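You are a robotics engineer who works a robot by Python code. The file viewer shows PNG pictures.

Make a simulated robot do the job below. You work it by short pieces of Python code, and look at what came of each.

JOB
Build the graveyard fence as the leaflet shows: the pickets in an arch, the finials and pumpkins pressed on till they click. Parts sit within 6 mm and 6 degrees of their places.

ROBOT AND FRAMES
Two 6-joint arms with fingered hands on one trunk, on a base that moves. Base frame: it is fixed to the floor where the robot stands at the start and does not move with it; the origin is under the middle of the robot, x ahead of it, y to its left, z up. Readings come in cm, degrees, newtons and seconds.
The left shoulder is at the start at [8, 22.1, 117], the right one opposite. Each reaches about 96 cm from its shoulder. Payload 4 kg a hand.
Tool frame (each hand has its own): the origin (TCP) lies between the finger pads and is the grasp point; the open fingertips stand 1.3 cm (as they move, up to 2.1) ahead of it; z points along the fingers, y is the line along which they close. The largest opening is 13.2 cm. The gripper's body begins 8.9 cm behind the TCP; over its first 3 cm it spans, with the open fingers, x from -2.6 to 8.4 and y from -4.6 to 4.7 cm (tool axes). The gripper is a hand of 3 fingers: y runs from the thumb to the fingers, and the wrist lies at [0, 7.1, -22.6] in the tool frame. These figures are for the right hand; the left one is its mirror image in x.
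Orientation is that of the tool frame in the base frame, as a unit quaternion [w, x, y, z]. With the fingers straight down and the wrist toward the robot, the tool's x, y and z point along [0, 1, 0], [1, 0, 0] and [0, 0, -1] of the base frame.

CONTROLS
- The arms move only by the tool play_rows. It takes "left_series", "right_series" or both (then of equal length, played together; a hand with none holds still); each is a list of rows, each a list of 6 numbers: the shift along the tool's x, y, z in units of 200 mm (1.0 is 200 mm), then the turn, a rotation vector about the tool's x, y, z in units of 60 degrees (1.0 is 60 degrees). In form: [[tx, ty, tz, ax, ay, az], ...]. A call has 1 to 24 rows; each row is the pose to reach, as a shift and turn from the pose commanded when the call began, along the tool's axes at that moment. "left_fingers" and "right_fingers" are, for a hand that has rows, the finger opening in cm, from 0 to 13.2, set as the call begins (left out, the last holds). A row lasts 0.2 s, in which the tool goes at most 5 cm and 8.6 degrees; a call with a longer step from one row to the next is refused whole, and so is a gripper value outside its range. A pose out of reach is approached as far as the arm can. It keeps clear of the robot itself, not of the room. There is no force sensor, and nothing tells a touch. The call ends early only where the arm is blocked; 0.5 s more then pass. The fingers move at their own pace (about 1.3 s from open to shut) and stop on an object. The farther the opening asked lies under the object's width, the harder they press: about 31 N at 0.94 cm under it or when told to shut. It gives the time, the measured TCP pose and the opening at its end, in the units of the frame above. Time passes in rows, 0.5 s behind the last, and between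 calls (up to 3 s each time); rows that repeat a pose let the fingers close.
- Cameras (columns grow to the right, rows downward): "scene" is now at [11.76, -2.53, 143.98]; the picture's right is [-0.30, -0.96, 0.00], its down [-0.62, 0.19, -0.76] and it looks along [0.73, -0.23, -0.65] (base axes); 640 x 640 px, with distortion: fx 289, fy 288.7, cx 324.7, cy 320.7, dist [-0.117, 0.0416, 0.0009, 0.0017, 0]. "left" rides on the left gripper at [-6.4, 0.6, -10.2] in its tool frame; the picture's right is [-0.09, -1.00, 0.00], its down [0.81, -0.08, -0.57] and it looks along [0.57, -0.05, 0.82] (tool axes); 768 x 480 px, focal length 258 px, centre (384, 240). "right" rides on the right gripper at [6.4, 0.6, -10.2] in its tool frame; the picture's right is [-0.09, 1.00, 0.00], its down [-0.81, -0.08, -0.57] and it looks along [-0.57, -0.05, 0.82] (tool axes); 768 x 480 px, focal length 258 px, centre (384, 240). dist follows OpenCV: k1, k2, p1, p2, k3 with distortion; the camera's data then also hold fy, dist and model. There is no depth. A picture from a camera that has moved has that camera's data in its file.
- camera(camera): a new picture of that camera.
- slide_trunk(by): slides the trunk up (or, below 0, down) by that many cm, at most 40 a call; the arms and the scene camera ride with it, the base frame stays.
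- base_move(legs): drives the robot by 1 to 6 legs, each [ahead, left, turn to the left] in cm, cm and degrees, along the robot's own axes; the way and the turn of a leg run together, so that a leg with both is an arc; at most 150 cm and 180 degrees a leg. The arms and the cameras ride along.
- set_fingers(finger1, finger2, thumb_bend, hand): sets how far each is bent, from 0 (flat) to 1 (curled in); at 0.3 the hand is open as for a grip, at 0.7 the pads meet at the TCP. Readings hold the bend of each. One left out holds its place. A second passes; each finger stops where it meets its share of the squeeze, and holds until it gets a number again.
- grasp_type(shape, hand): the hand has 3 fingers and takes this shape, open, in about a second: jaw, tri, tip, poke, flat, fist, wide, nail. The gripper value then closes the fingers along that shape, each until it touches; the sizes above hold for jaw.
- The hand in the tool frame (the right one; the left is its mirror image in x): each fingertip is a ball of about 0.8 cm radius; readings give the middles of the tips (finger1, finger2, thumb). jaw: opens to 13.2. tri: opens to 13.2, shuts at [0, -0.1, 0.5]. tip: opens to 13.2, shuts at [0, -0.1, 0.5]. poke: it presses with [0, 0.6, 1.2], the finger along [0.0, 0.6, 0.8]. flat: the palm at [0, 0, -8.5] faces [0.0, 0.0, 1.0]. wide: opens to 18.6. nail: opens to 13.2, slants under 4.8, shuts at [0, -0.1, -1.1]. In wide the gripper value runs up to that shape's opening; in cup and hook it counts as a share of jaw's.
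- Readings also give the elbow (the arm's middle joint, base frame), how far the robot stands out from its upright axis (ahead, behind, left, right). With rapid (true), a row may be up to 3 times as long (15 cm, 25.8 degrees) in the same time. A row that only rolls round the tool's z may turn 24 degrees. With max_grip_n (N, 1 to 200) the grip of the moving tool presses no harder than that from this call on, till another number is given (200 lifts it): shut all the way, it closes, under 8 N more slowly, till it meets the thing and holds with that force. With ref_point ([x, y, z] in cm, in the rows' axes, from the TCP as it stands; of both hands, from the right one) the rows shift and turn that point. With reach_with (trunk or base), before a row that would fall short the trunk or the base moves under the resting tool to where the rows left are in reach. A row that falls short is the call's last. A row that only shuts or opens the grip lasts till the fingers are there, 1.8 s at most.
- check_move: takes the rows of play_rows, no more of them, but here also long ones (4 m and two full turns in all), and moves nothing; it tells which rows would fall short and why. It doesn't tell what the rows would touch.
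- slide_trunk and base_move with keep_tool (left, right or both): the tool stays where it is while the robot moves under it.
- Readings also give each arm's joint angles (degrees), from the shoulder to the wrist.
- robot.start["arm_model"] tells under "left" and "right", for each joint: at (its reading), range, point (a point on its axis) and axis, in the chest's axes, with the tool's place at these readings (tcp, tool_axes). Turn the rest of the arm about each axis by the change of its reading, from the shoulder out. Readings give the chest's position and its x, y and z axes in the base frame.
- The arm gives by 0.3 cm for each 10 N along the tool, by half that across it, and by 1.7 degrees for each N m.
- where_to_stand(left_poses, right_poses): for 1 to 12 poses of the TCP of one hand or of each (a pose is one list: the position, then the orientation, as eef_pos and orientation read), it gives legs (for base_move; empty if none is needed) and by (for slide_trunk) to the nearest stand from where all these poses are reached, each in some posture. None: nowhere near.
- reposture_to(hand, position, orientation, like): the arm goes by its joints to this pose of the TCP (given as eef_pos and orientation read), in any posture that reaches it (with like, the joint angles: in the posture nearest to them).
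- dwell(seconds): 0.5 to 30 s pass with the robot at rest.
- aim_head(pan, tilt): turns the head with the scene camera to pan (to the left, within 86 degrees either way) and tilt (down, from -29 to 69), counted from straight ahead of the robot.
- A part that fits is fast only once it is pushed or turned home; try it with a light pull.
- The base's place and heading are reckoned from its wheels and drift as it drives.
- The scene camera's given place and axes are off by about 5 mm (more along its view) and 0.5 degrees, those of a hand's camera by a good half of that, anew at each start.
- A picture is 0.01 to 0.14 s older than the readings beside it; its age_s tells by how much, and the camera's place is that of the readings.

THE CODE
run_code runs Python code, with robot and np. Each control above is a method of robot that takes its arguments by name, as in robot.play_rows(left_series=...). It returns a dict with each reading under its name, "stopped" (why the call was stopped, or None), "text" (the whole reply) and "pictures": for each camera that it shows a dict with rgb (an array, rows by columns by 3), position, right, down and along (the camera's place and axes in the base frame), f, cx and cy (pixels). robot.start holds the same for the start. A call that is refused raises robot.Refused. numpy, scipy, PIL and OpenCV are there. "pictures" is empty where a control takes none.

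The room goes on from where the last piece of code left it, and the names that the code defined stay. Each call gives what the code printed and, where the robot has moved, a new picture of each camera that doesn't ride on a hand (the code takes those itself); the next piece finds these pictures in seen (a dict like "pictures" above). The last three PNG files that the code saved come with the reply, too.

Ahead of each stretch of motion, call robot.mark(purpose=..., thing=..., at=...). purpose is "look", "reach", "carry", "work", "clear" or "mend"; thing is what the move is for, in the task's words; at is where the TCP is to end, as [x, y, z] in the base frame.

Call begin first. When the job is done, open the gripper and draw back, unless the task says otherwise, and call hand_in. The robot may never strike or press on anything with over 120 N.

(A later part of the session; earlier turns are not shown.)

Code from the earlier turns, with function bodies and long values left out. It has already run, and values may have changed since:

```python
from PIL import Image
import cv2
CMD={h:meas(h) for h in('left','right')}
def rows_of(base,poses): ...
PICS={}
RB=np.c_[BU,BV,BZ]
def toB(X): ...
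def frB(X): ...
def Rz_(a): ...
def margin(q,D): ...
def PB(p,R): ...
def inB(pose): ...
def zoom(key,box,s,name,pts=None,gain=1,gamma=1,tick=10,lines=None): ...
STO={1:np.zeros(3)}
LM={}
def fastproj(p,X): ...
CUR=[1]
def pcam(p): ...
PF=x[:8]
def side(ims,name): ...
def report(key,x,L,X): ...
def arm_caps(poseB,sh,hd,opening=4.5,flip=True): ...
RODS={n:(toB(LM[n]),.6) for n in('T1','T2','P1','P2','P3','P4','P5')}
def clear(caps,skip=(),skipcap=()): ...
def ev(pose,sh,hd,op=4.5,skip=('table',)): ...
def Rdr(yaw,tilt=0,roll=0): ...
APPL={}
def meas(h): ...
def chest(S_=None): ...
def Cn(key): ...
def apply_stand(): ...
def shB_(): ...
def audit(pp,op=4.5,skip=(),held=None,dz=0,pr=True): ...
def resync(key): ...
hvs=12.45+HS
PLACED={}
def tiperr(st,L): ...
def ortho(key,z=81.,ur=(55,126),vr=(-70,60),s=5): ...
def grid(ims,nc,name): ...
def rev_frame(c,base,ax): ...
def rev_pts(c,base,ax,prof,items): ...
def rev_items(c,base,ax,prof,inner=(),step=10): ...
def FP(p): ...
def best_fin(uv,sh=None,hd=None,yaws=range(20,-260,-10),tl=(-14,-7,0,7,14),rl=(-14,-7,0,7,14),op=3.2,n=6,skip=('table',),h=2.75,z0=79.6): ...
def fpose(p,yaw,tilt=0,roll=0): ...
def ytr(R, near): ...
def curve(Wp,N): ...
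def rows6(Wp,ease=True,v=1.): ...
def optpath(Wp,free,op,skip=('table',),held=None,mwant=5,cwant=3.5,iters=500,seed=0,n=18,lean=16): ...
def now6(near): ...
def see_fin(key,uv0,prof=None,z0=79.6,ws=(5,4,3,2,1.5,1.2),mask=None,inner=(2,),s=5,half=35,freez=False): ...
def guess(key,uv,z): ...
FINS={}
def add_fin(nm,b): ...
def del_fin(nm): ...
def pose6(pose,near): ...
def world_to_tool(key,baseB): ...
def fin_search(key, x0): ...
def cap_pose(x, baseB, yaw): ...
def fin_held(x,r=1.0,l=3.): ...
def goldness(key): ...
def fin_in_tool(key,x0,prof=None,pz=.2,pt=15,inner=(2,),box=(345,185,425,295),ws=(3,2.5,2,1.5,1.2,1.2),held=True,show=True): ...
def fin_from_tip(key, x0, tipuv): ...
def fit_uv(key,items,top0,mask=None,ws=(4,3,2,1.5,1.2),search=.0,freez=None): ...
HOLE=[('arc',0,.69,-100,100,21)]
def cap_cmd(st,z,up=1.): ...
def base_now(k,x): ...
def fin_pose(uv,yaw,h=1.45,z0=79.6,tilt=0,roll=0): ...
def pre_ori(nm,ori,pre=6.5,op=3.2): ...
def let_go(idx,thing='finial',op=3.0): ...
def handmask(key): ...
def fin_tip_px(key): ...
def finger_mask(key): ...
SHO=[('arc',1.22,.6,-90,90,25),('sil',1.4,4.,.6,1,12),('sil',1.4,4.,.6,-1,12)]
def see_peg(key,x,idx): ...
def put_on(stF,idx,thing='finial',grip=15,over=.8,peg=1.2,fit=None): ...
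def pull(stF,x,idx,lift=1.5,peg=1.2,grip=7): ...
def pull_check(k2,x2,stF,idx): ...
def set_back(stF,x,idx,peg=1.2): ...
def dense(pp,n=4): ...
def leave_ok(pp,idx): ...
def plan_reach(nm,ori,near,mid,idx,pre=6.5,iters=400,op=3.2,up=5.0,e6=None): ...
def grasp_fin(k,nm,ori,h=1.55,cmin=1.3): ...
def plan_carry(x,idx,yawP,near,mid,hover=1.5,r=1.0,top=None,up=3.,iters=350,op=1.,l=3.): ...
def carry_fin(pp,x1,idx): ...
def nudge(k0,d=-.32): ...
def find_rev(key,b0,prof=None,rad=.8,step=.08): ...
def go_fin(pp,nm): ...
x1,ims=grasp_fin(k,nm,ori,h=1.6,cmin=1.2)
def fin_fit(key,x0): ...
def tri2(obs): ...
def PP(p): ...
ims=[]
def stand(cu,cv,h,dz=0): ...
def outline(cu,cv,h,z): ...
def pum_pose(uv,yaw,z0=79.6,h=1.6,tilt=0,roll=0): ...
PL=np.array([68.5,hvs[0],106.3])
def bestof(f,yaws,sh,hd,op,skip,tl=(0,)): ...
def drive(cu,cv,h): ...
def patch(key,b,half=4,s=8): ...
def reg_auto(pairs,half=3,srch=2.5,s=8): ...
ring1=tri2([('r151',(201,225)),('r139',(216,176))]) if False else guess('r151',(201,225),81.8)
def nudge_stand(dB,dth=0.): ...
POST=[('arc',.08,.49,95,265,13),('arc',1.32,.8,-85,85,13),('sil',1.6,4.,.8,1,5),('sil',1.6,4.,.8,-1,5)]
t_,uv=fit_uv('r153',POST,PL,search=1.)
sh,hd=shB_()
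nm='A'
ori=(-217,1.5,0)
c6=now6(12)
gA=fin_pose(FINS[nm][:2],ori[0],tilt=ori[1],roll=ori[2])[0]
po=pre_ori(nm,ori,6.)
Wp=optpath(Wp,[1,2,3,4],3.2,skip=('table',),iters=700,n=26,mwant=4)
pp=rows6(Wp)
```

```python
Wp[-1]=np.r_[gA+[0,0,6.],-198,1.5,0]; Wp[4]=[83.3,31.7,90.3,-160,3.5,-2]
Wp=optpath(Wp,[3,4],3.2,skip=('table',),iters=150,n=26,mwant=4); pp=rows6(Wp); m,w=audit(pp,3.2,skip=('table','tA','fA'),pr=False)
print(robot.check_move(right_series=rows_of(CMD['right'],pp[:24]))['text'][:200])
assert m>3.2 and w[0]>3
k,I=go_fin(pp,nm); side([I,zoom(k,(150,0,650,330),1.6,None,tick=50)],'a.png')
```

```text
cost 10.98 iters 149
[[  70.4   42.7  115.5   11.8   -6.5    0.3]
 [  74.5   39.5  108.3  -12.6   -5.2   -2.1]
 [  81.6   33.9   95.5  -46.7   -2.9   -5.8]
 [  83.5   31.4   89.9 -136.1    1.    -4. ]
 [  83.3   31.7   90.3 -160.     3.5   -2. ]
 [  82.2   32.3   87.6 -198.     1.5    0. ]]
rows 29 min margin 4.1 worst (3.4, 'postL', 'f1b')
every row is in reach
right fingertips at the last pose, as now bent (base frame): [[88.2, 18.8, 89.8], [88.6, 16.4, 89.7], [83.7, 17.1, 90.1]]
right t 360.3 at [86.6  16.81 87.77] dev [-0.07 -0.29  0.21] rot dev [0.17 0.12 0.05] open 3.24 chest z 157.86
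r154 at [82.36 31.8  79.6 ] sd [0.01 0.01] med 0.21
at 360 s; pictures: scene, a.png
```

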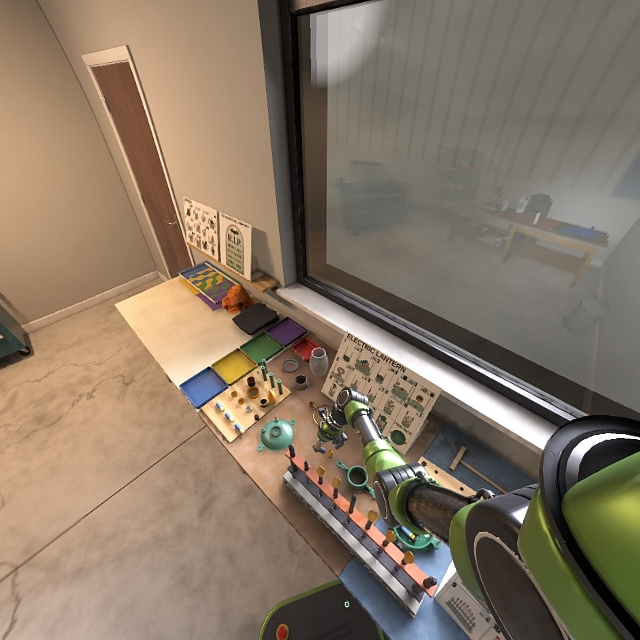

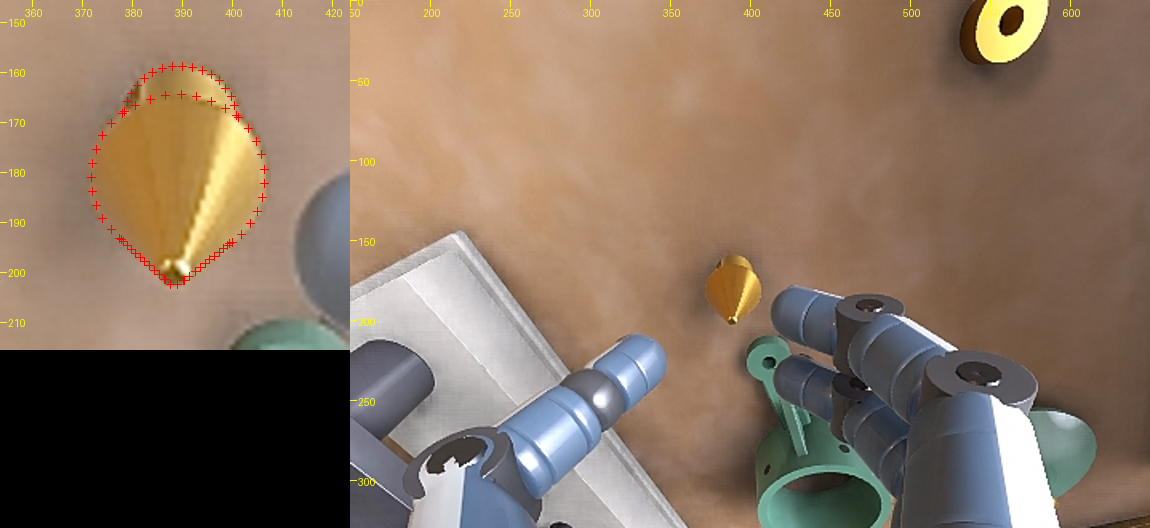

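```python
GX_=-.05
x1,ims=grasp_fin(k,nm,ori,h=1.6,cmin=2.); side(ims,'a.png'); idx=1
if x1 is not None:
    for y in (-190,-195,-200,-205): print(y,ev(cap_pose(x1,PLACED[1]+[0,0,1.5],y),*shB_(),1.,('F1',)),ev(cap_pose(x1,PLACED[1]+[0,0,-1.8],y),*shB_(),3.,('F1',)),ev(cap_pose(x1,PLACED[1]+[0,0,5.],y),*shB_(),3.,('F1',)))
```

```text
rows 5 min margin 3.5 worst (0.6, 'ear', 'f2c')
Traceback (most recent call last):
  File "code200", line 2, in <module>
    x1,ims=grasp_fin(k,nm,ori,h=1.6,cmin=2.); side(ims,'a.png'); idx=1
           ~~~~~~~~~^^^^^^^^^^^^^^^^^^^^^^^^
  File "code170", line 4, in grasp_fin
    m,w=audit(pp,3.2,skip=('table','plate','f'+nm,'t'+nm),pr=False); assert m>2.5 and w[0]>cmin
                                                                            ^^^^^^^^^^^^^^^^^^^
AssertionError
at 360 s; pictures: none, as the robot has not moved
```

```python
e_=guess(k,(411,225.7),80.15); print(e_); RODS['ear']=(np.r_[e_[:2],80.25],1.15)
x1,ims=grasp_fin(k,nm,ori,h=1.65,cmin=.45); side(ims,'a.png'); idx=1
if x1 is not None:
    for y in (-190,-195,-200,-205): print(y,ev(cap_pose(x1,PLACED[1]+[0,0,1.5],y),*shB_(),1.,('F1',)),ev(cap_pose(x1,PLACED[1]+[0,0,-1.8],y),*shB_(),3.,('F1',)),ev(cap_pose(x1,PLACED[1]+[0,0,5.],y),*shB_(),3.,('F1',)))
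```

```text
[82.27 27.05 80.15]
rows 5 min margin 3.7 worst (1.2, 'ear', 'f2c')
right t 361.9 at [86.46 16.69 81.84] dev [-0.2  -0.29  0.17] rot dev [-0.21  0.07 -0.13] open 3.24 chest z 157.86
r155 base in tool [-0.1   0.3   2.11] tilt [0.09 1.53] sd [0.04 0.01 0.07 0.27 0.23] med 0.11 67
axis at the fingertips [-0.11  0.26]
right t 363.7 at [86.46 16.68 81.84] dev [-0.2  -0.3   0.17] rot dev [-0.21  0.07 -0.13] open 0.96 chest z 157.86
[[1.2, 1.31, 0.46], [-1.24, 1.21, 0.5], [0.02, -1.23, 0.45]]
r156 base in tool [-0.23  0.25  2.04] tilt [-2.92 -1.59] score 0.384
-190 (4.8, (2.4, 'f2', 'f2c')) (9.0, (2.5, 'f2', 'f2c')) (0.5, (3.2, 'f2', 'f2c'))
-195 (7.8, (2.2, 'f2', 'f2c')) (12.0, (2.3, 'f2', 'f2c')) (3.4, (3.0, 't2', 'f2c'))
-200 (10.8, (2.1, 'f2', 'f2c')) (15.0, (2.1, 'f2', 'f2b')) (6.3, (2.8, 't2', 'f2c'))
-205 (13.7, (1.9, 'f2', 'f2c')) (18.0, (1.8, 'f2', 'f2b')) (9.1, (2.7, 't2', 'f2c'))
at 364 s; pictures: scene, a.png
```

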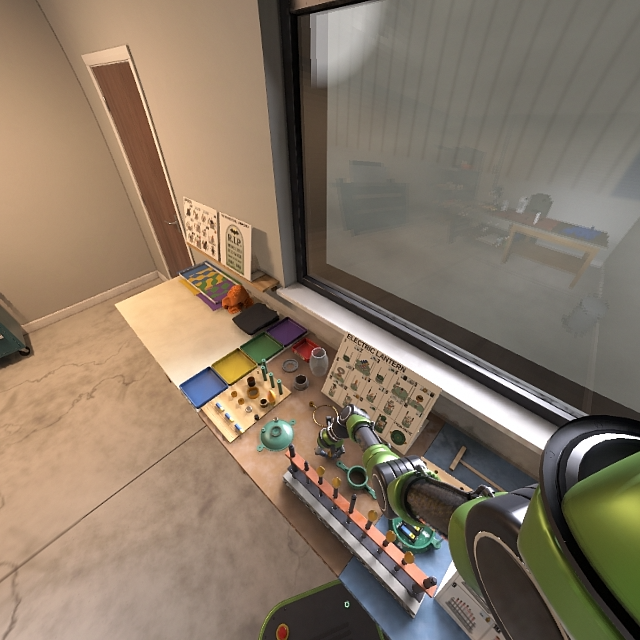

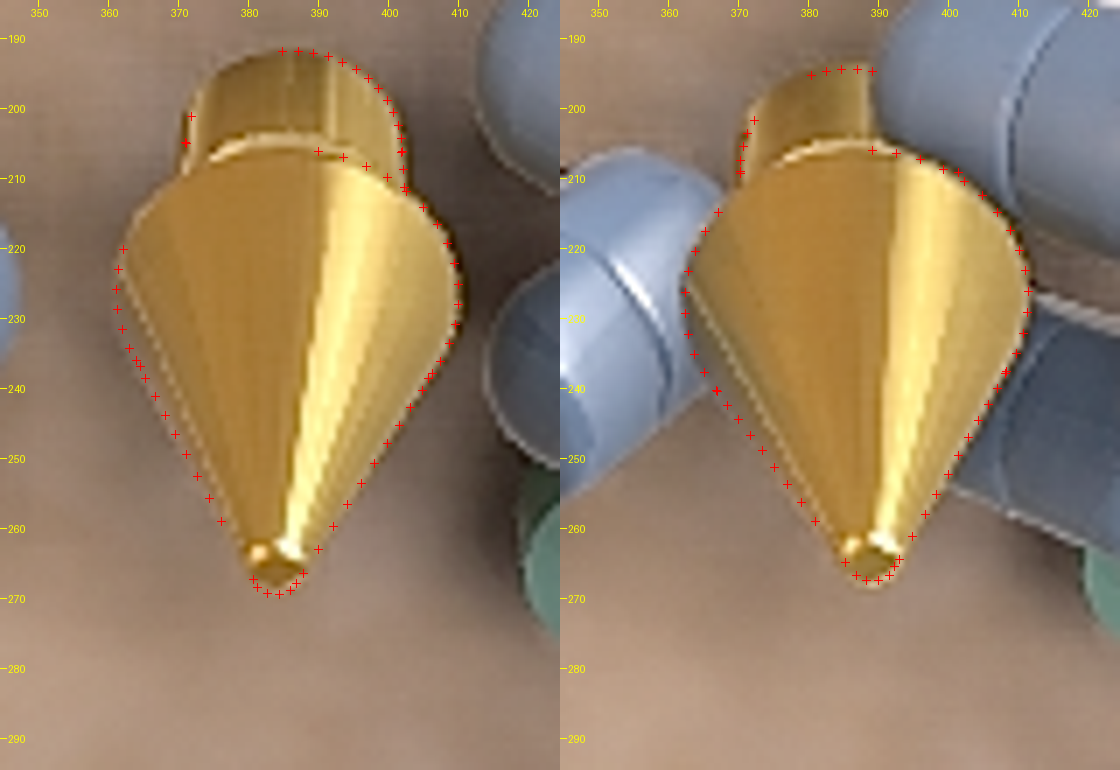

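```python
def plan_carry2(x,top,yawP,near,Wmid,sk,hover=1.5,r=1.0,l=3.,iters=400,op=1.,app=(2.5,0,.8,0,0,0),up=(0,0,2,5,0,0)):
    c6=now6(near); e6=pose6(cap_pose(x,top+[0,0,hover],yawP),yawP)
    Wp=[c6,c6+up]+Wmid+[e6+app,e6]
    Wp=optpath(Wp,list(range(2,len(Wp)-2)),op,skip=sk,held=fin_held(x,r,l),iters=iters,cwant=3.2,mwant=4,n=22)
    pp=rows6(Wp,v=.9); m,w=audit(pp,op,skip=sk,held=fin_held(x,r,l)); return pp,m,w
pp,m,w=plan_carry2(x1,PLACED[1]+[-.08,.1,0],-198,ori[0],[[82,32,91,-197,0,0],[77,30.5,103,-196,-2,-2]],('table','F1','ear'))
```

```text
cost 4.49 iters 399
[[  82.2   32.2   81.7 -217.1    1.3    0.1]
 [  82.2   32.2   83.7 -212.1    1.3    0.1]
 [  82.3   31.8   89.7 -204.     7.4    1. ]
 [  79.7   30.1  102.4 -203.5    9.3   -1. ]
 [  70.7   29.3  108.4 -198.    -1.6   -2.9]
 [  68.2   29.3  107.6 -198.    -1.6   -2.9]]
0 [82.23 32.2  83.01] m 7 D 70.1 [  4.  39.  45. -70.  70.] [(3.4, 't5', 'fore1'), (4.5, 'chim', 'f2a')]
1 [82.24 32.04 86.62] m 15 D 68.5 [  6.  49.  44. -82.  69.] [(3.5, 't5', 'fore1'), (4.6, 'f5', 'fore1')]
2 [82.24 31.66 90.68] m 23 D 66.4 [  7.  58.  46. -92.  72.] [(3.7, 't5', 'fore1'), (4.8, 'f5', 'fore1')]
3 [81.82 31.16 94.82] m 17 D 63.2 [  8.  70.  47. -98.  77.] [(3.3, 't5', 'fore1'), (4.5, 'f5', 'fore1')]
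4 [80.96 30.61 98.86] m 13 D 59.7 [   8.   80.   49. -102.   83.] [(3.2, 't5', 'fore1'), (4.5, 'f5', 'fore1')]
5 [ 79.81  30.13 102.22] m 10 D 56.6 [   7.   89.   50. -105.   87.] [(3.2, 't5', 'fore1'), (4.6, 'f5', 'fore1')]
6 [ 77.57  29.73 105.13] m 7 D 53.1 [   4.   97.   49. -108.   92.] [(3.1, 't5', 'fore1'), (4.6, 'f5', 'fore1')]
7 [ 73.89  29.38 107.61] m 6 D 49.2 [  -3.  106.   44. -109.   97.] [(3.2, 't5', 'fore1'), (4.3, 'postL', 'thb')]
8 [ 70.1   29.26 108.38] m 7 D 47.2 [ -10.  110.   41. -108.  102.] [(3.0, 'f2', 'f2c'), (3.5, 't5', 'fore1')]
9 [ 68.2   29.26 107.64] m 10 D 47.1 [ -12.  111.   40. -105.  103.] [(2.2, 'f2', 'f2c'), (2.8, 't2', 'f2b')]
rows 10 min margin 6.0 worst (2.2, 'f2', 'f2c')
at 364 s; pictures: none, as the robot has not moved
```

```python
def see_peg(key,x,idx):
    m,fx=finger_mask(key); h,u1=fit_uv(key,HOLE,[68.5,hvs[idx],99.53],search=.5,mask=m)
    t,u2=fit_uv(key,SHO,[h[0],h[1],PLACED[idx][2]],mask=m,search=.35); print('fx',fx,'top-hole',t-h)
    u2=u2[m[u2[:,1].round().astype(int),u2[:,0].round().astype(int)]==0]; return t,np.vstack([u1,u2])
stF,ims=carry_fin(pp,x1,idx); side(ims,'a.png')
```

```text
right t 366.3 at [ 72.29  16.33 107.73] dev [-0.04 -0.27  0.09] rot dev [-0.    0.13  0.12] open 0.81 chest z 157.8
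[[1.2, 1.31, 0.46], [-1.23, 1.17, 0.51], [0.02, -1.23, 0.45]]
r157 base in tool [-0.25  0.16  1.91] tilt [-5.6  -3.09] score 0.371
r157 [68.46 28.77] sd [0.02 0.02] med 0.12
r157 [68.63 29.14] sd [0.02 0.03] med 0.08
fx 382 top-hole [0.17 0.36 4.57]
tip [ 68.37  28.86 105.75] hole [ 68.63  29.14 104.1 ] tip-hole [-0.25 -0.27  1.65] lean of foot u,v deg [-2.27 -1.92]
at 366 s; pictures: scene, a.png
```

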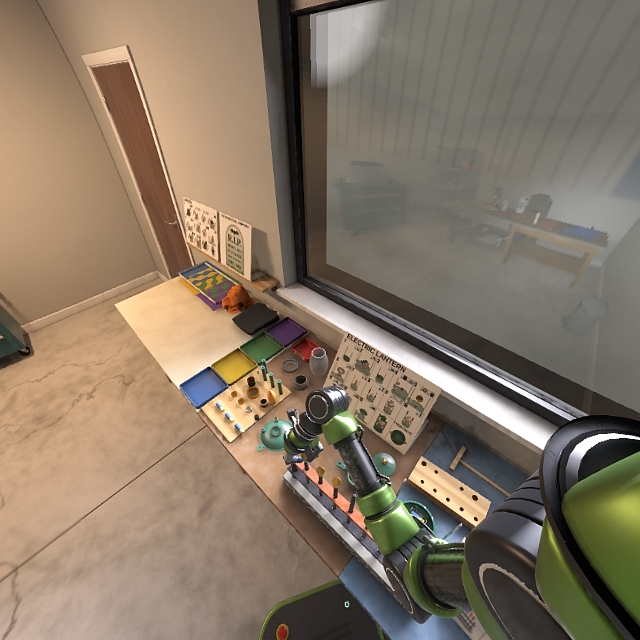

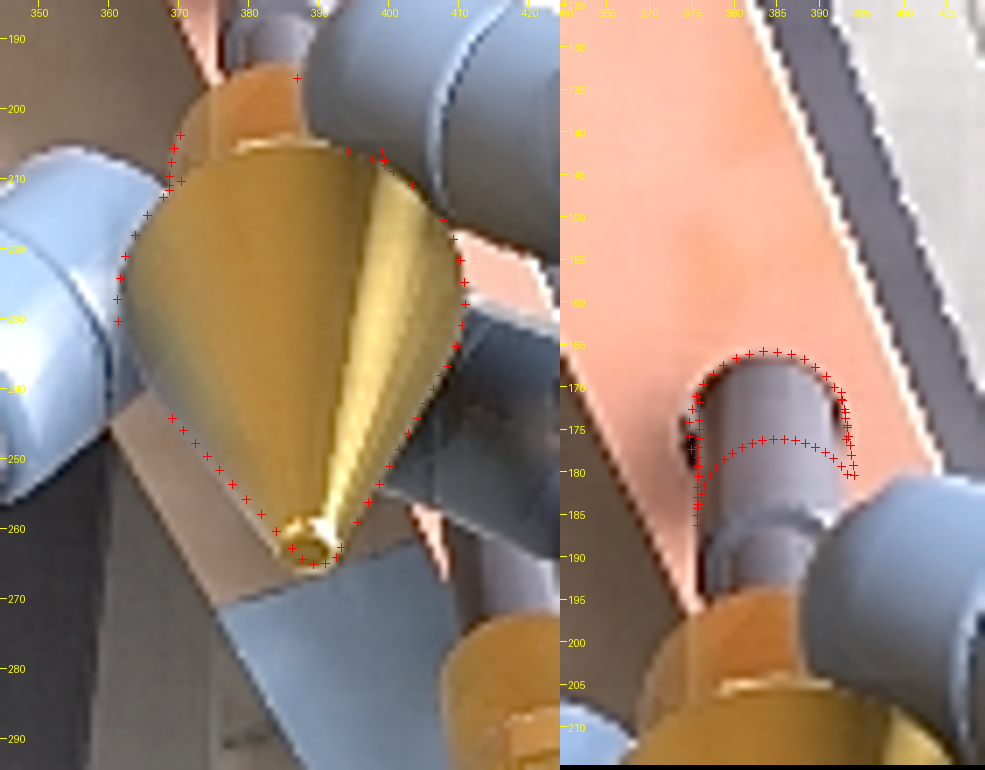

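```python
_gold=goldness
def goldness(key):
    g,gr=_gold(key); return g+.015,gr+.13
k=stF[0]; x,I=fin_fit(k,x1)
m,fx=finger_mask(k); m[:]=0; cv2.ellipse(m,(405,198),(19,18),0,0,360,1,-1); m[178:300,401:]=1; m[193:]=1
c=pcam(Cn(k)); t0=guess(k,(385,184.3),102.9); d=toB(c['position'])-t0; d[2]=0; t0=t0-d/np.linalg.norm(d)*.6; t0[2]=104.1; print(t0)
t,uv=fit_uv(k,SHO[:1]+[('sil',1.4,3.,.6,1,8),('sil',1.4,3.,.6,-1,8)],t0,mask=m,ws=(1.5,1.5,1.2)); report(k,x,0,frB(t)); stF=(k,x,t)
side([I,zoom(k,(365,155,405,215),13,None,pts=uv,tick=5)],'a.png')
```

```text
r157 base in tool [-0.19  0.17  1.99] tilt [-3.63 -2.89] score 0.384
[ 68.45  28.66 104.1 ]
r157 [68.41 28.69] sd [0.02 0.02] med 0.21
tip [ 68.4   28.92 105.68] hole [ 68.41  28.69 104.1 ] tip-hole [-0.    0.23  1.58] lean of foot u,v deg [-1.48 -0.11]
at 366 s; pictures: a.png
```

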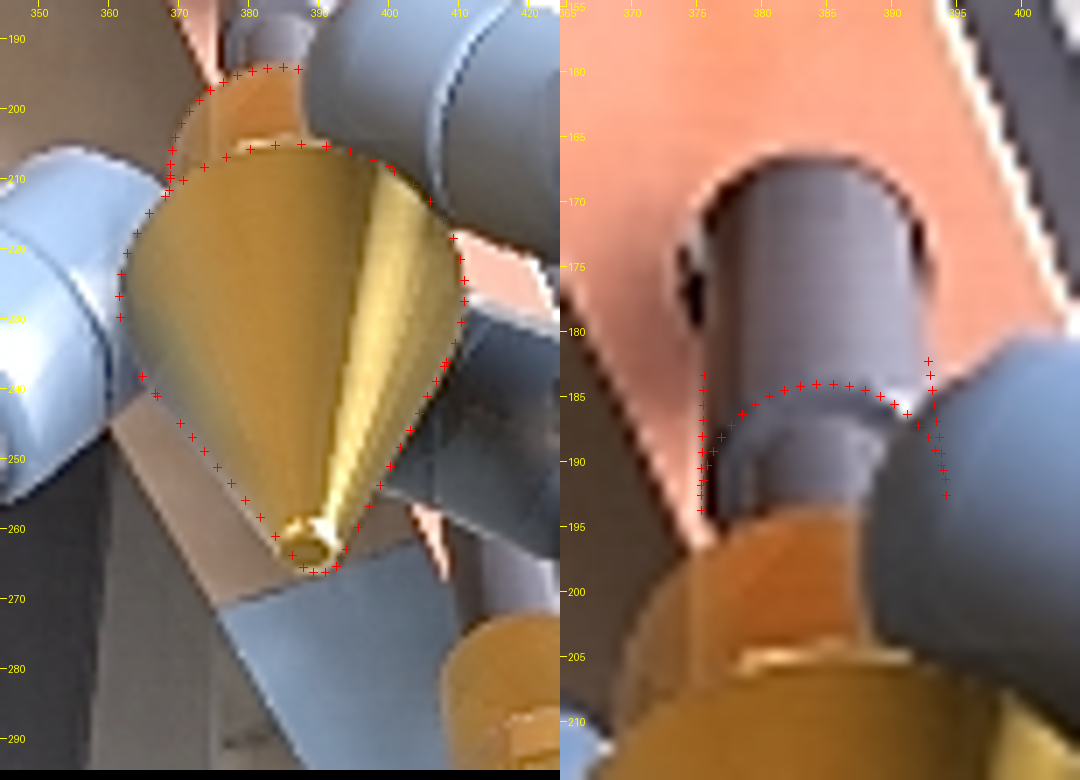

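```python
ok,x2,ims=put_on(stF,idx,over=1.05)
if ok:
    k2,I=pull(stF,x2,idx,lift=1.6); x3,im2=pull_check(k2,x2,stF,idx); side(im2+[I],'b.png')
side(ims,'a.png')
```

```text
right t 367.8 at [ 72.01  16.06 105.67] dev [-0.24 -0.32  0.16] rot dev [-0.22  0.2   0.08] open 0.8 chest z 157.79
r158 base in tool [-0.15  0.24  1.8 ] tilt [-4.53 -0.79] score 0.380
base [ 68.36  28.55 103.7 ] dz 0.16
right t 369.4 at [ 72.06  16.22 104.63] dev [-0.18 -0.15  0.77] rot dev [ 0.43 -0.22  0.  ] open 0.82 chest z 157.83
[[1.23, 1.12, 0.5], [-1.22, 0.96, 0.43], [0.0, -0.96, 0.22]]
r159 base in tool [-0.42  0.15  1.57] tilt [-9.35 -5.57] score 0.338
pressed: base [ 68.2   28.62 103.03]
right t 370.8 at [ 72.18  16.09 106.18] dev [-0.07 -0.29  0.09] rot dev [-0.    0.06  0.09] open 0.66 chest z 157.99
[[1.23, 1.12, 0.5], [-1.28, 0.96, 0.56], [0.01, -1.1, 0.38]]
r160 base in tool [-0.15  0.21  1.76] tilt [-3.43 -3.24] score 0.385
lifted base [ 68.4   28.68 104.39] over the seat by 1.49
at 371 s; pictures: scene, b.png, a.png
```

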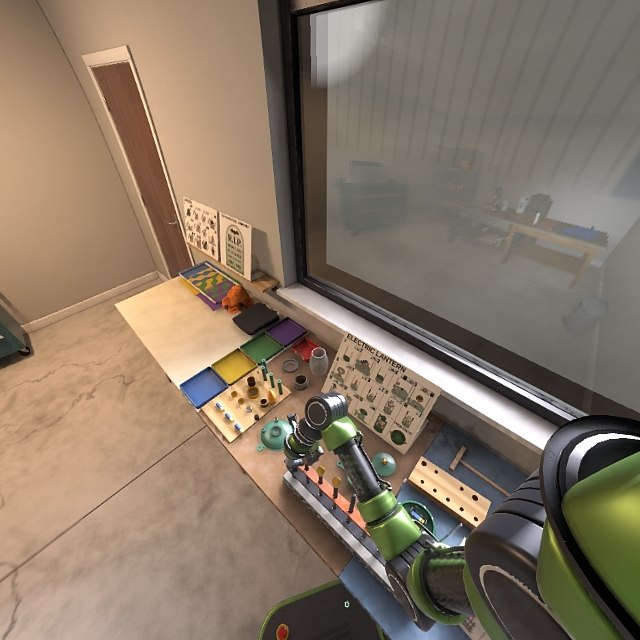

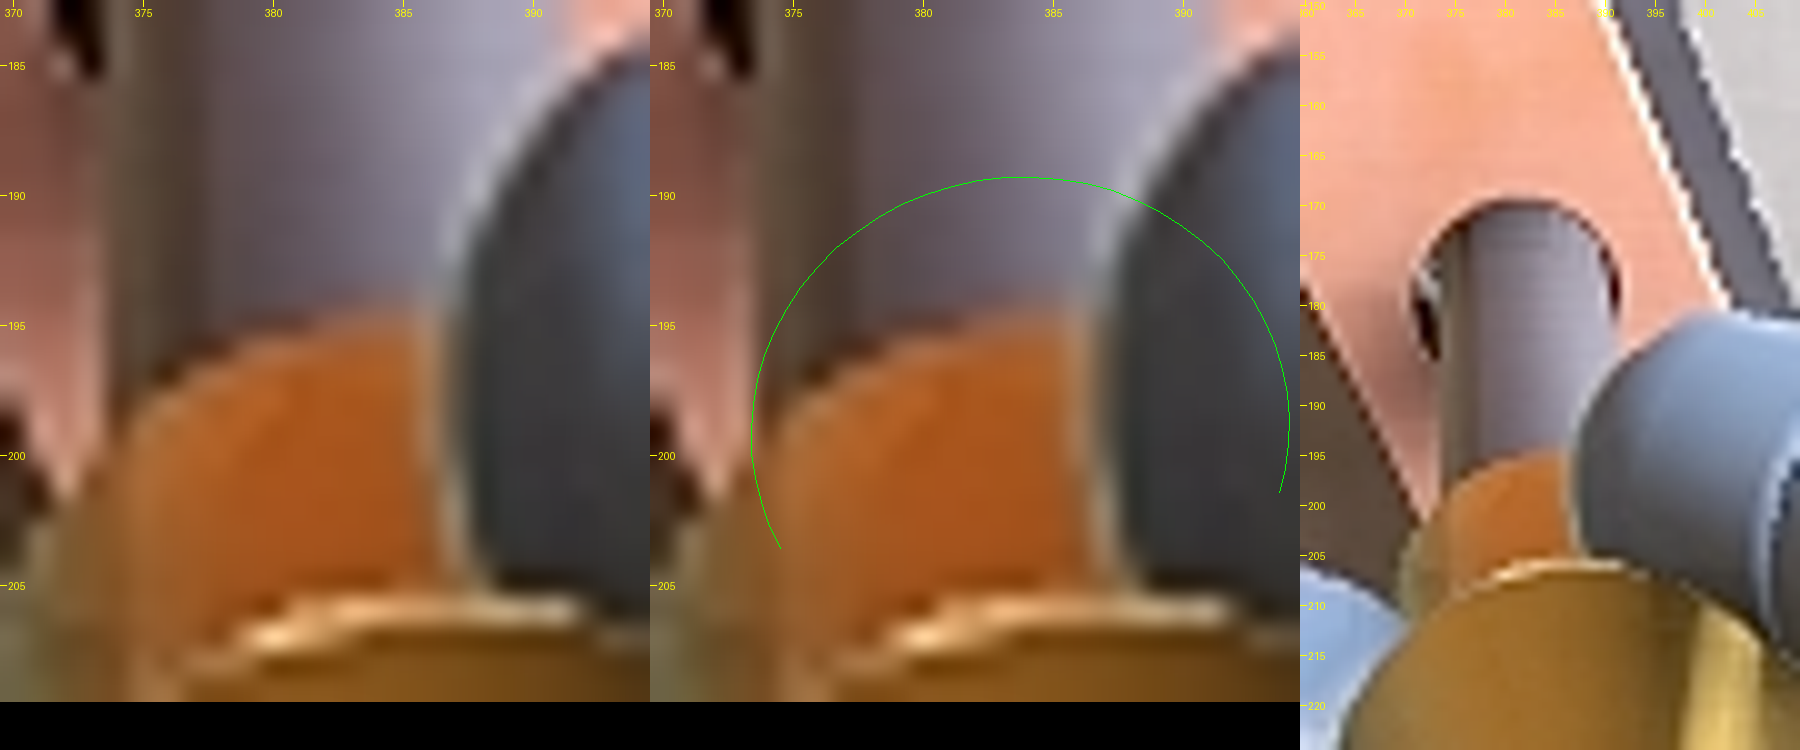

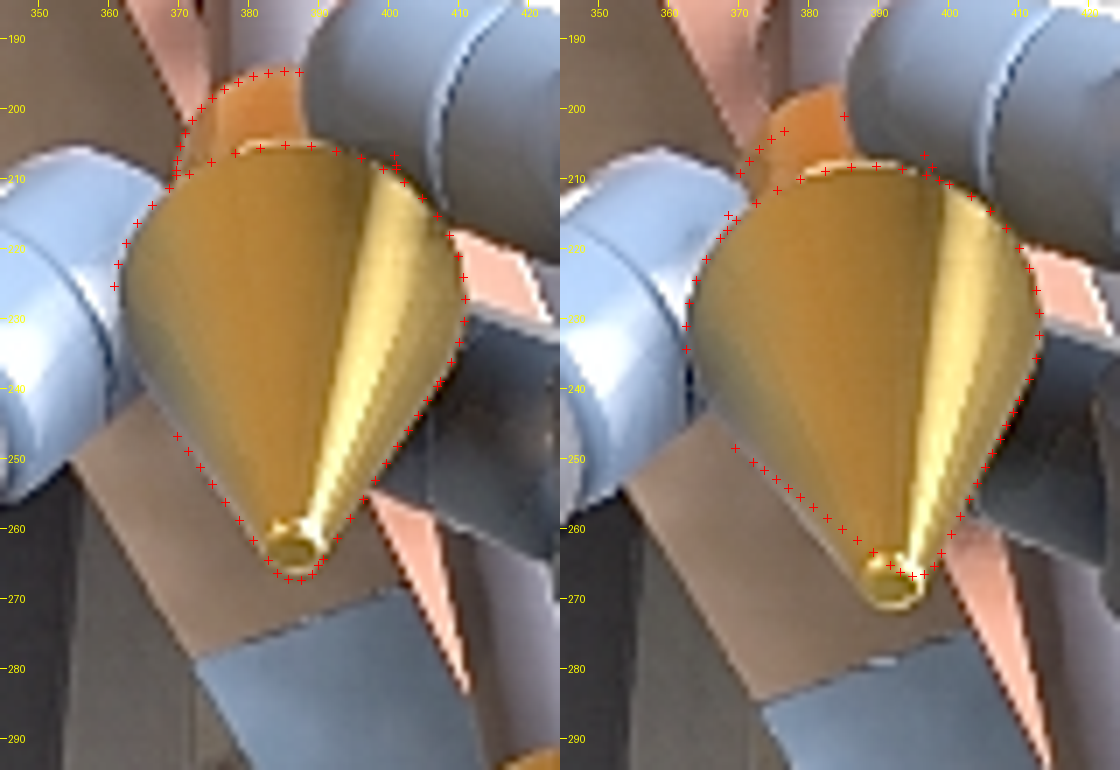

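```python
set_back(stF,x3,idx)
def as_now(poseB,cand):
    # the same pose relative to the robot, seen from the present stand
    sh1,h1=cand; sh0,h0=shB_(); D=Rz_(np.radians(h0-h1)); return sh0+D@(poseB[0]-sh1),D@poseB[1]
def chk(posesB,cand=None,n=400):
    pp=[PB(*(as_now(P,cand) if cand else P)) for P in posesB]; r=robot.check_move(right_series=rows_of(CMD['right'],pp)); return r['text'][:n]
cand=stand(39.3,-22,38)
c6=now6(-198); print(c6)
W_=[[68.5,29,112,-198,0,0],[88,10,105,-215,0,0],[92,-20,95,-215,0,0],[85,-45,92,-220,0,0]]
for y in (-220,-180,-140,-110):
    g=fin_pose(FINS['B'][:2],y,h=1.55); caps,q,D=arm_caps(g,*cand,3.2); E=(caps['elbow'][0]+caps['elbow'][1])/2; print(y,q.round(0),'D %.1f'%D,'elbow in robot',(Rz_(-np.radians(38))@(E-[39.3,-22,0])).round(1),clear(caps,('table','fB','tB','plate'))[:2])
    ps=[(np.array(w[:3],float),Rdr(*w[3:])) for w in W_[1:]]+[(g[0]+[0,0,8],g[1]),g]
    print(chk(ps,cand,600))
```

```text
right t 371.7 at [ 72.16  16.14 104.85] dev [-0.09 -0.24  0.37] rot dev [0.15 0.02 0.09] open 0.66 chest z 157.99
[  68.15   29.03  104.48 -198.06   -2.97   -3.49]
-220 [ 104.   -8.    0.   76.  -17. -105.  -25.] D 61.1 elbow in robot [  8.3 -20.7 120.3] [(1.6, 'leaf', 'f1b'), (2.5, 'side', 'wrist')]
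right hand would fall short: row 3, 4, 5 (row 3: joint 5 at its end (1 is at the shoulder); short by 26.3 cm and 5.0 degrees; another posture of the arm reaches the last pose; with reach_with the robot looks for a place from which the rows are in reach)
right fingertips at the last pose, as now bent (base frame): [[71.4, -40.4, 81.1], [70.1, -42.4, 81.1], [68.8, -40.4, 81.2]]
-180 [ 97. -13.   0.  80. -33. -91. -52.] D 59.7 elbow in robot [  8.5 -17.7 120.6] [(1.6, 'leaf', 'f2b'), (6.6, 'side', 'wrist')]
right hand would fall short: row 3, 4, 5 (row 3: joint 5 at its end (1 is at the shoulder); short by 26.3 cm and 5.0 degrees; another posture of the arm reaches the last pose; with reach_with the robot looks for a place from which the rows are in reach)
right fingertips at the last pose, as now bent (base frame): [[70.6, -39.6, 81.1], [71.0, -42.0, 81.1], [68.7, -41.3, 81.2]]
-140 [ 94. -19.   0.  85. -44. -68. -79.] D 57.9 elbow in robot [  8.6 -13.6 121.3] [(1.7, 'leaf', 'f2b'), (6.5, 'side', 'palm')]
right hand would fall short: row 3, 4, 5 (row 3: joint 5 at its end (1 is at the shoulder); short by 26.3 cm and 5.0 degrees; another posture of the arm reaches the last pose; with reach_with the robot looks for a place from which the rows are in reach)
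right fingertips at the last pose, as now bent (base frame): [[69.6, -39.6, 81.1], [71.4, -41.2, 81.1], [69.1, -42.1, 81.2]]
-110 [  98.  -23.    0.   88.  -44.  -45. -104.] D 56.8 elbow in robot [  9.6 -10.9 122. ] [(2.3, 'leaf', 'f2c'), (5.4, 'side', 'tha')]
right hand would fall short: row 3, 4, 5 (row 3: joint 5 at its end (1 is at the shoulder); short by 26.3 cm and 5.0 degrees; another posture of the arm reaches the last pose; with reach_with the robot looks for a place from which the rows are in reach)
right fingertips at the last pose, as now bent (base frame): [[68.9, -40.0, 81.1], [71.3, -40.5, 81.1], [69.8, -42.4, 81.2]]
at 372 s; pictures: scene
```

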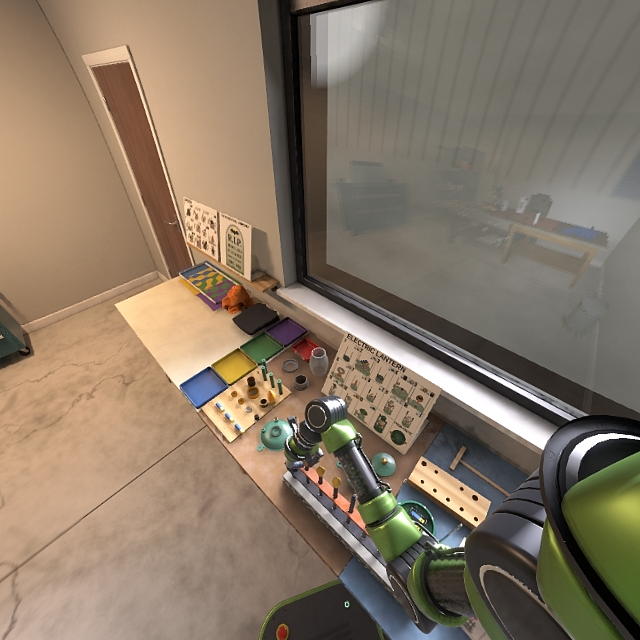

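```python
def drive_audit(poseB,cu,cv,h,n=8):
    sh0,h0=shB_(); c0=toB(chest()[0])[:2]; th=np.radians(h-h0); d=np.array([cu,cv])-c0; out=[]
    A=lambda t:np.array([[np.sin(t),-(1-np.cos(t))],[1-np.cos(t),np.sin(t)]]); w=np.linalg.solve(A(th),d)
    for f in np.linspace(0,1,n+1):
        c=np.r_[c0+A(th*f)@w,0]; D=Rz_(th*f); mv=lambda p:c+D@(p-np.r_[c0,0])
        caps,q,Dd=arm_caps((mv(poseB[0]),D@poseB[1]),mv(sh0),h0+np.degrees(th*f),3.2); cl=clear(caps,('table',))
        corner=max((c[0]+min(24/max(abs(np.cos(t)),abs(np.sin(t))),29)*np.cos(t+np.radians(h0)+th*f)) for t in np.radians(np.arange(0,360,5)))
        print('%.2f'%f,c[:2].round(1),'front %.1f'%corner,mv(poseB[0]).round(0),'m %.0f'%margin(q,Dd),cl[:2],'left',mv(inB(meas('left'))[0]).round(0))
    return (mv(poseB[0]),D@poseB[1]),(mv(sh0),h0+np.degrees(th))
ex=(np.array([78,31,112.]),Rdr(-203,14,-2))
endP,cand=drive_audit(ex,38.3,-21,36)
```

```text
0.00 [39.3 -6. ] front 68.2 [ 78.  31. 112.] m 3 [(5.2, 't5', 'fore1'), (6.4, 't6', 'elbow')] left [-17.  45. 102.]
0.12 [39.5 -7.9] front 68.5 [ 80.  27. 112.] m 3 [(6.8, 't5', 'fore1'), (7.1, 't6', 'elbow')] left [-14.  46. 102.]
0.25 [39.6 -9.8] front 68.6 [ 82.  23. 112.] m 3 [(8.4, 't6', 'fore1'), (9.1, 't7', 'elbow')] left [-11.  47. 102.]
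0.38 [ 39.6 -11.7] front 68.6 [ 84.  19. 112.] m 3 [(9.9, 't7', 'elbow'), (10.0, 't6', 'fore1')] left [ -8.  48. 102.]
0.50 [ 39.6 -13.6] front 68.5 [ 85.  15. 112.] m 3 [(8.4, 'lanL', 'f2c'), (10.7, 'postR', 'elbow')] left [ -4.  48. 102.]
0.62 [ 39.4 -15.4] front 68.4 [ 86.  10. 112.] m 3 [(6.7, 'lanL', 'f2c'), (11.6, 'postR', 'elbow')] left [ -1.  48. 102.]
0.75 [ 39.1 -17.3] front 68.1 [ 87.   6. 112.] m 3 [(6.8, 'lanL', 'thc'), (13.0, 'postR', 'fore1')] left [  2.  49. 102.]
0.88 [ 38.8 -19.2] front 67.8 [ 88.   2. 112.] m 3 [(7.3, 'lanL', 'thc'), (11.6, 'lanR', 'f2c')] left [  5.  49. 102.]
1.00 [ 38.3 -21. ] front 67.3 [ 89.  -3. 112.] m 3 [(9.0, 'lanR', 'f2c'), (9.5, 'lanL', 'thc')] left [  8.  49. 102.]
at 372 s; pictures: none, as the robot has not moved
```

```python
_shB=shB_; OVR=[None]
def shB_(): return OVR[0] if OVR[0] else _shB()
def elbow_robot(pose):
    sh,hd=shB_(); caps,q,D=arm_caps(pose,sh,hd,3.); E=(caps['elbow'][0]+caps['elbow'][1])/2; return Rz_(-np.radians(hd))@(E-sh)+[8,-22.1,0]
def as_now(poseB,cand):
    sh1,h1=cand; sh0,h0=_shB(); D=Rz_(np.radians(h0-h1)); return sh0+D@(poseB[0]-sh1),D@poseB[1]
OVR[0]=cand
try:
    for y in (-90,-100,-110,-120,-130):
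        for t,r in ((0,0),(-6,0),(0,-6),(0,6)):
            P=fin_pose(FINS['B'][:2],y,h=1.55,tilt=t,roll=r); print(y,t,r,ev(P,*cand,3.2,('table','fB','tB','plate')),elbow_robot(P).round(0),end=' | ')
        print()
    e6=pose6(endP,-227); gB=fin_pose(FINS['B'][:2],-105,h=1.55)[0]
    Wp=[e6,[93,-15,112,-190,28,0],[92,-32,114,-140,26,-6],[84,-50,113,-105,8,-6],[71,-56,100,-103,0,-3],np.r_[gB+[0,0,6.5],-105,0,0]]
    Wp=optpath(Wp,[1,2,3,4],3.2,skip=('table','plate'),iters=600,n=26,mwant=4,lean=35)
    ppB=rows6(Wp); audit(ppB,3.2); print([elbow_robot(inB(p)).round(0).tolist() for p in ppB[::3]])
finally: OVR[0]=None
```

```text
-90 0 0 (9.3, (2.9, 'leaf', 'f2c')) [ 10. -10. -36.] | -90 -6 0 (6.0, (2.9, 'leaf', 'f2c')) [ 10. -12. -36.] | -90 0 -6 (15.8, (2.8, 'leaf', 'f2c')) [  8. -11. -36.] | -90 0 6 (2.0, (2.9, 'leaf', 'f2c')) [ 11. -10. -36.] | 
-100 0 0 (12.5, (2.5, 'leaf', 'f2c')) [  9. -11. -36.] | -100 -6 0 (7.8, (2.6, 'leaf', 'f2c')) [ 10. -12. -36.] | -100 0 -6 (17.7, (2.5, 'leaf', 'f2c')) [  8. -12. -36.] | -100 0 6 (6.3, (2.6, 'leaf', 'f2c')) [ 10. -10. -36.] | 
-110 0 0 (14.9, (2.3, 'leaf', 'f2c')) [  8. -12. -36.] | -110 -6 0 (9.4, (2.4, 'leaf', 'f2c')) [  9. -13. -36.] | -110 0 -6 (18.8, (2.2, 'leaf', 'f2c')) [  8. -13. -37.] | -110 0 6 (10.2, (2.3, 'leaf', 'f2c')) [  9. -10. -36.] | 
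-120 0 0 (16.7, (2.0, 'leaf', 'f2c')) [  8. -12. -36.] | -120 -6 0 (10.6, (2.1, 'leaf', 'f2c')) [  9. -13. -37.] | -120 0 -6 (19.2, (2.0, 'leaf', 'f2c')) [  8. -15. -37.] | -120 0 6 (13.5, (2.1, 'leaf', 'f2c')) [  9. -11. -36.] | 
-130 0 0 (17.7, (1.9, 'leaf', 'f2c')) [  8. -13. -37.] | -130 -6 0 (11.5, (2.0, 'leaf', 'f2c')) [  9. -14. -37.] | -130 0 -6 (19.1, (1.8, 'leaf', 'f2b')) [  8. -16. -37.] | -130 0 6 (16.1, (1.9, 'leaf', 'f2c')) [  8. -12. -36.] | 
cost 49.43 iters 599
[[  88.7   -2.9  112.  -226.9   14.    -2. ]
 [  96.9   -1.8  101.  -228.3    7.6   10.3]
 [  99.2  -30.9   92.  -135.3   16.5   -2. ]
 [  94.6  -53.4  112.3  -41.3   10.6    9.4]
 [  58.9  -47.8  100.7  -98.    12.3    0.7]
 [  65.8  -56.9   88.1 -105.     0.     0. ]]
0 [ 89.98  -2.54 110.36] m 3 D 54.0 [   6.   95.   57. -112.   99.] [(8.8, 'lanL', 'thc'), (9.2, 'lanR', 'f2c')]
1 [ 92.62  -2.12 107.04] m 5 D 58.8 [   6.   83.   53. -110.   95.] [(8.7, 'lanL', 'thb'), (10.6, 'lanR', 'f2c')]
2 [ 94.97  -1.9  104.01] m 7 D 63.1 [   6.   70.   49. -108.   91.] [(9.5, 'lanL', 'thb'), (12.2, 'leaf', 'fore1')]
3 [ 96.56  -1.83 101.72] m 9 D 66.1 [   6.   59.   46. -106.   87.] [(10.7, 'lanL', 'tha'), (12.3, 'leaf', 'fore1')]
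4 [ 97.07  -1.88 100.46] m 11 D 67.2 [   7.   55.   45. -104.   85.] [(11.1, 'lanL', 'tha'), (12.2, 'leaf', 'fore1')]
5 [97.37 -2.37 99.41] m 12 D 67.9 [   7.   51.   45. -103.   81.] [(11.4, 'lanL', 'tha'), (12.1, 'leaf', 'fore1')]
6 [97.65 -3.3  98.43] m 11 D 68.6 [   8.   48.   44. -104.   77.] [(11.9, 'lanL', 'tha'), (12.0, 'leaf', 'fore1')]
7 [97.9  -4.62 97.51] m 10 D 69.1 [   9.   45.   42. -105.   71.] [(11.9, 'leaf', 'fore1'), (12.0, 'rack', 'f1c')]
8 [98.12 -6.26 96.65] m 8 D 69.6 [  10.   42.   40. -107.   64.] [(11.2, 'rack', 'f1c'), (11.8, 'leaf', 'fore1')]
9 [98.33 -8.19 95.86] m 5 D 70.1 [  12.   39.   37. -110.   56.] [(10.4, 'rack', 'f1c'), (11.4, 'leaf', 'palm')]
10 [ 98.5  -10.34  95.14] m 3 D 70.6 [  13.   36.   33. -112.   48.] [(9.6, 'rack', 'f1c'), (10.6, 'leaf', 'palm')]
11 [ 98.66 -12.66  94.49] m 1 D 71.0 [  15.   32.   27. -114.   38.] [(9.0, 'rack', 'f1c'), (9.9, 'leaf', 'tha')]
12 [ 98.79 -15.1   93.91] m -1 D 71.4 [  16.   28.   21. -116.   29.] [(8.4, 'rack', 'f1c'), (9.4, 'leaf', 'tha')]
13 [ 98.91 -17.6   93.4 ] m -1 D 71.7 [  18.   24.   14. -116.   18.] [(7.9, 'rack', 'f1c'), (9.7, 'leaf', 'tha')]
14 [ 99.   -20.12  92.97] m -2 D 71.9 [  19.   20.    7. -116.    9.] [(7.4, 'rack', 'f1c'), (10.1, 'leaf', 'tha')]
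15 [ 99.07 -22.59  92.61] m -3 D 72.0 [  20.   18.   -0. -115.   -0.] [(7.4, 'rack', 'f1c'), (10.6, 'leaf', 'tha')]
16 [ 99.13 -24.97  92.33] m -2 D 71.9 [  21.   20.   -8. -116.   -9.] [(8.1, 'rack', 'f1c'), (10.8, 'table', 'f2c')]
17 [ 99.17 -27.2   92.12] m -2 D 71.6 [  22.   25.  -15. -117.  -18.] [(9.2, 'rack', 'f1c'), (10.5, 'table', 'f2c')]
18 [ 99.19 -29.22  92.  ] m -3 D 71.1 [  22.   31.  -22. -118.  -26.] [(10.0, 'leaf', 'cam'), (10.4, 'rack', 'f1c')]
19 [ 99.19 -30.99  91.97] m -3 D 70.4 [  23.   37.  -28. -118.  -34.] [(9.0, 'leaf', 'fore1'), (10.4, 'table', 'f2c')]
20 [ 99.17 -32.7   92.22] m -2 D 69.3 [  23.   44.  -34. -117.  -42.] [(7.8, 'leaf', 'fore1'), (10.6, 'table', 'f2c')]
21 [ 99.11 -34.5   92.92] m -1 D 67.6 [  24.   53.  -41. -116.  -51.] [(6.9, 'leaf', 'fore1'), (11.3, 'table', 'f2c')]
22 [ 99.01 -36.38  93.99] m 2 D 65.4 [  24.   62.  -46. -113.  -60.] [(6.0, 'leaf', 'cam'), (12.4, 'table', 'f2c')]
23 [ 98.87 -38.31  95.36] m 7 D 62.7 [  25.   71.  -51. -108.  -69.] [(4.8, 'leaf', 'cam'), (13.8, 'table', 'f2c')]
24 [ 98.69 -40.24  96.97] m 12 D 59.6 [  27.   81.  -54. -103.  -78.] [(3.9, 'leaf', 'cam'), (15.5, 'table', 'f1c')]
25 [ 98.47 -42.15  98.77] m 19 D 56.4 [ 29.  89. -55. -96. -87.] [(3.8, 'leaf', 'cam'), (17.2, 'table', 'f1c')]
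26 [ 98.22 -44.02 100.67] m 27 D 53.2 [ 32.  97. -54. -88. -96.] [(4.2, 'leaf', 'cam'), (19.2, 'table', 'f1c')]
27 [ 97.93 -45.8  102.63] m 34 D 50.1 [  36.  104.  -50.  -81. -105.] [(5.2, 'leaf', 'cam'), (17.5, 'side', 'tha')]
28 [ 97.6  -47.46 104.57] m 37 D 47.3 [  41.  110.  -45.  -74. -115.] [(6.6, 'leaf', 'f1a'), (15.8, 'side', 'tha')]
29 [ 97.23 -48.99 106.42] m 32 D 45.0 [  46.  115.  -37.  -69. -126.] [(6.4, 'leaf', 'f1a'), (14.4, 'side', 'tha')]
30 [ 96.84 -50.34 108.14] m 28 D 43.1 [  51.  119.  -28.  -66. -137.] [(6.5, 'leaf', 'f1b'), (13.1, 'side', 'tha')]
31 [ 96.4  -51.48 109.64] m 25 D 41.7 [  56.  122.  -20.  -64. -147.] [(6.6, 'leaf', 'f1b'), (11.2, 'side', 'cam')]
32 [ 95.93 -52.39 110.86] m 17 D 40.7 [  60.  124.  -12.  -64. -155.] [(6.9, 'leaf', 'f1b'), (9.6, 'side', 'cam')]
33 [ 95.43 -53.03 111.75] m 11 D 40.0 [  63.  125.   -7.  -65. -161.] [(7.1, 'leaf', 'f1b'), (8.4, 'side', 'cam')]
34 [ 94.9  -53.37 112.23] m 8 D 39.4 [  64.  126.   -3.  -66. -164.] [(7.2, 'leaf', 'f1c'), (7.8, 'side', 'cam')]
35 [ 94.17 -53.39 112.27] m 7 D 38.9 [  65.  127.   -3.  -66. -165.] [(6.6, 'leaf', 'f1c'), (7.8, 'side', 'cam')]
36 [ 92.25 -53.14 112.01] m 9 D 37.7 [  65.  129.   -5.  -65. -163.] [(5.1, 'leaf', 'f1c'), (8.4, 'side', 'cam')]
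37 [ 89.2  -52.7  111.49] m 13 D 36.0 [  65.  132.   -9.  -64. -159.] [(3.3, 'leaf', 'f1c'), (9.5, 'side', 'cam')]
38 [ 85.32 -52.1  110.76] m 11 D 34.2 [  65.  136.  -14.  -62. -153.] [(3.0, 'leaf', 'f2c'), (11.1, 'side', 'cam')]
39 [ 80.9  -51.39 109.83] m 9 D 32.7 [  65.  138.  -22.  -60. -145.] [(4.3, 'leaf', 'thc'), (11.9, 'side', 'tha')]
40 [ 76.22 -50.64 108.73] m 7 D 31.9 [  65.  140.  -30.  -58. -135.] [(7.9, 'leaf', 'thc'), (12.5, 'side', 'tha')]
41 [ 71.57 -49.88 107.49] m 7 D 31.7 [  64.  140.  -38.  -57. -124.] [(11.4, 'leaf', 'f2c'), (13.3, 'side', 'tha')]
42 [ 67.26 -49.17 106.13] m 8 D 32.2 [  64.  139.  -45.  -58. -113.] [(14.0, 'side', 'tha'), (14.2, 'leaf', 'f2c')]
43 [ 63.56 -48.56 104.67] m 9 D 33.2 [  66.  138.  -50.  -59. -104.] [(14.6, 'side', 'tha'), (16.4, 'leaf', 'f2c')]
44 [ 60.77 -48.1  103.16] m 10 D 34.5 [ 68. 135. -53. -59. -99.] [(15.1, 'side', 'tha'), (17.9, 'leaf', 'f2c')]
45 [ 59.18 -47.83 101.6 ] m 10 D 36.0 [ 70. 132. -54. -59. -95.] [(15.4, 'side', 'tha'), (18.3, 'leaf', 'f2c')]
46 [ 58.97 -47.9   99.98] m 11 D 37.6 [ 69. 129. -55. -61. -91.] [(15.3, 'side', 'tha'), (17.1, 'tB', 'thc')]
47 [ 59.49 -48.88  97.9 ] m 15 D 39.6 [ 78. 126. -53. -56. -97.] [(14.2, 'side', 'tha'), (14.8, 'tB', 'thc')]
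48 [ 60.57 -50.68  95.41] m 20 D 42.1 [  86.  121.  -48.  -52. -105.] [(11.6, 'tB', 'thc'), (12.2, 'side', 'tha')]
49 [ 62.21 -53.    92.62] m 16 D 45.2 [  91.  115.  -43.  -51. -111.] [(7.9, 'tB', 'thc'), (9.6, 'fB', 'thc')]
50 [ 64.44 -55.58  89.65] m 14 D 48.8 [  93.  107.  -39.  -52. -114.] [(4.2, 'tB', 'thc'), (6.0, 'fB', 'f2c')]
51 [ 65.77 -56.88  88.15] m 14 D 50.8 [  93.  103.  -37.  -52. -115.] [(2.8, 'tB', 'f2c'), (4.5, 'fB', 'f2c')]
rows 52 min margin -2.9 worst (2.8, 'tB', 'f2c')
[[21.0, -24.0, -35.0], [30.0, -25.0, -31.0], [31.0, -25.0, -29.0], [32.0, -27.0, -28.0], [33.0, -30.0, -27.0], [34.0, -32.0, -25.0], [31.0, -31.0, -29.0], [24.0, -29.0, -33.0], [16.0, -26.0, -37.0], [9.0, -23.0, -38.0], [7.0, -21.0, -38.0], [7.0, -21.0, -38.0], [6.0, -18.0, -37.0], [1.0, -7.0, -34.0], [-4.0, 2.0, -27.0], [-2.0, 5.0, -24.0], [6.0, 2.0, -29.0], [9.0, -9.0, -35.0]]
at 372 s; pictures: none, as the robot has not moved
```

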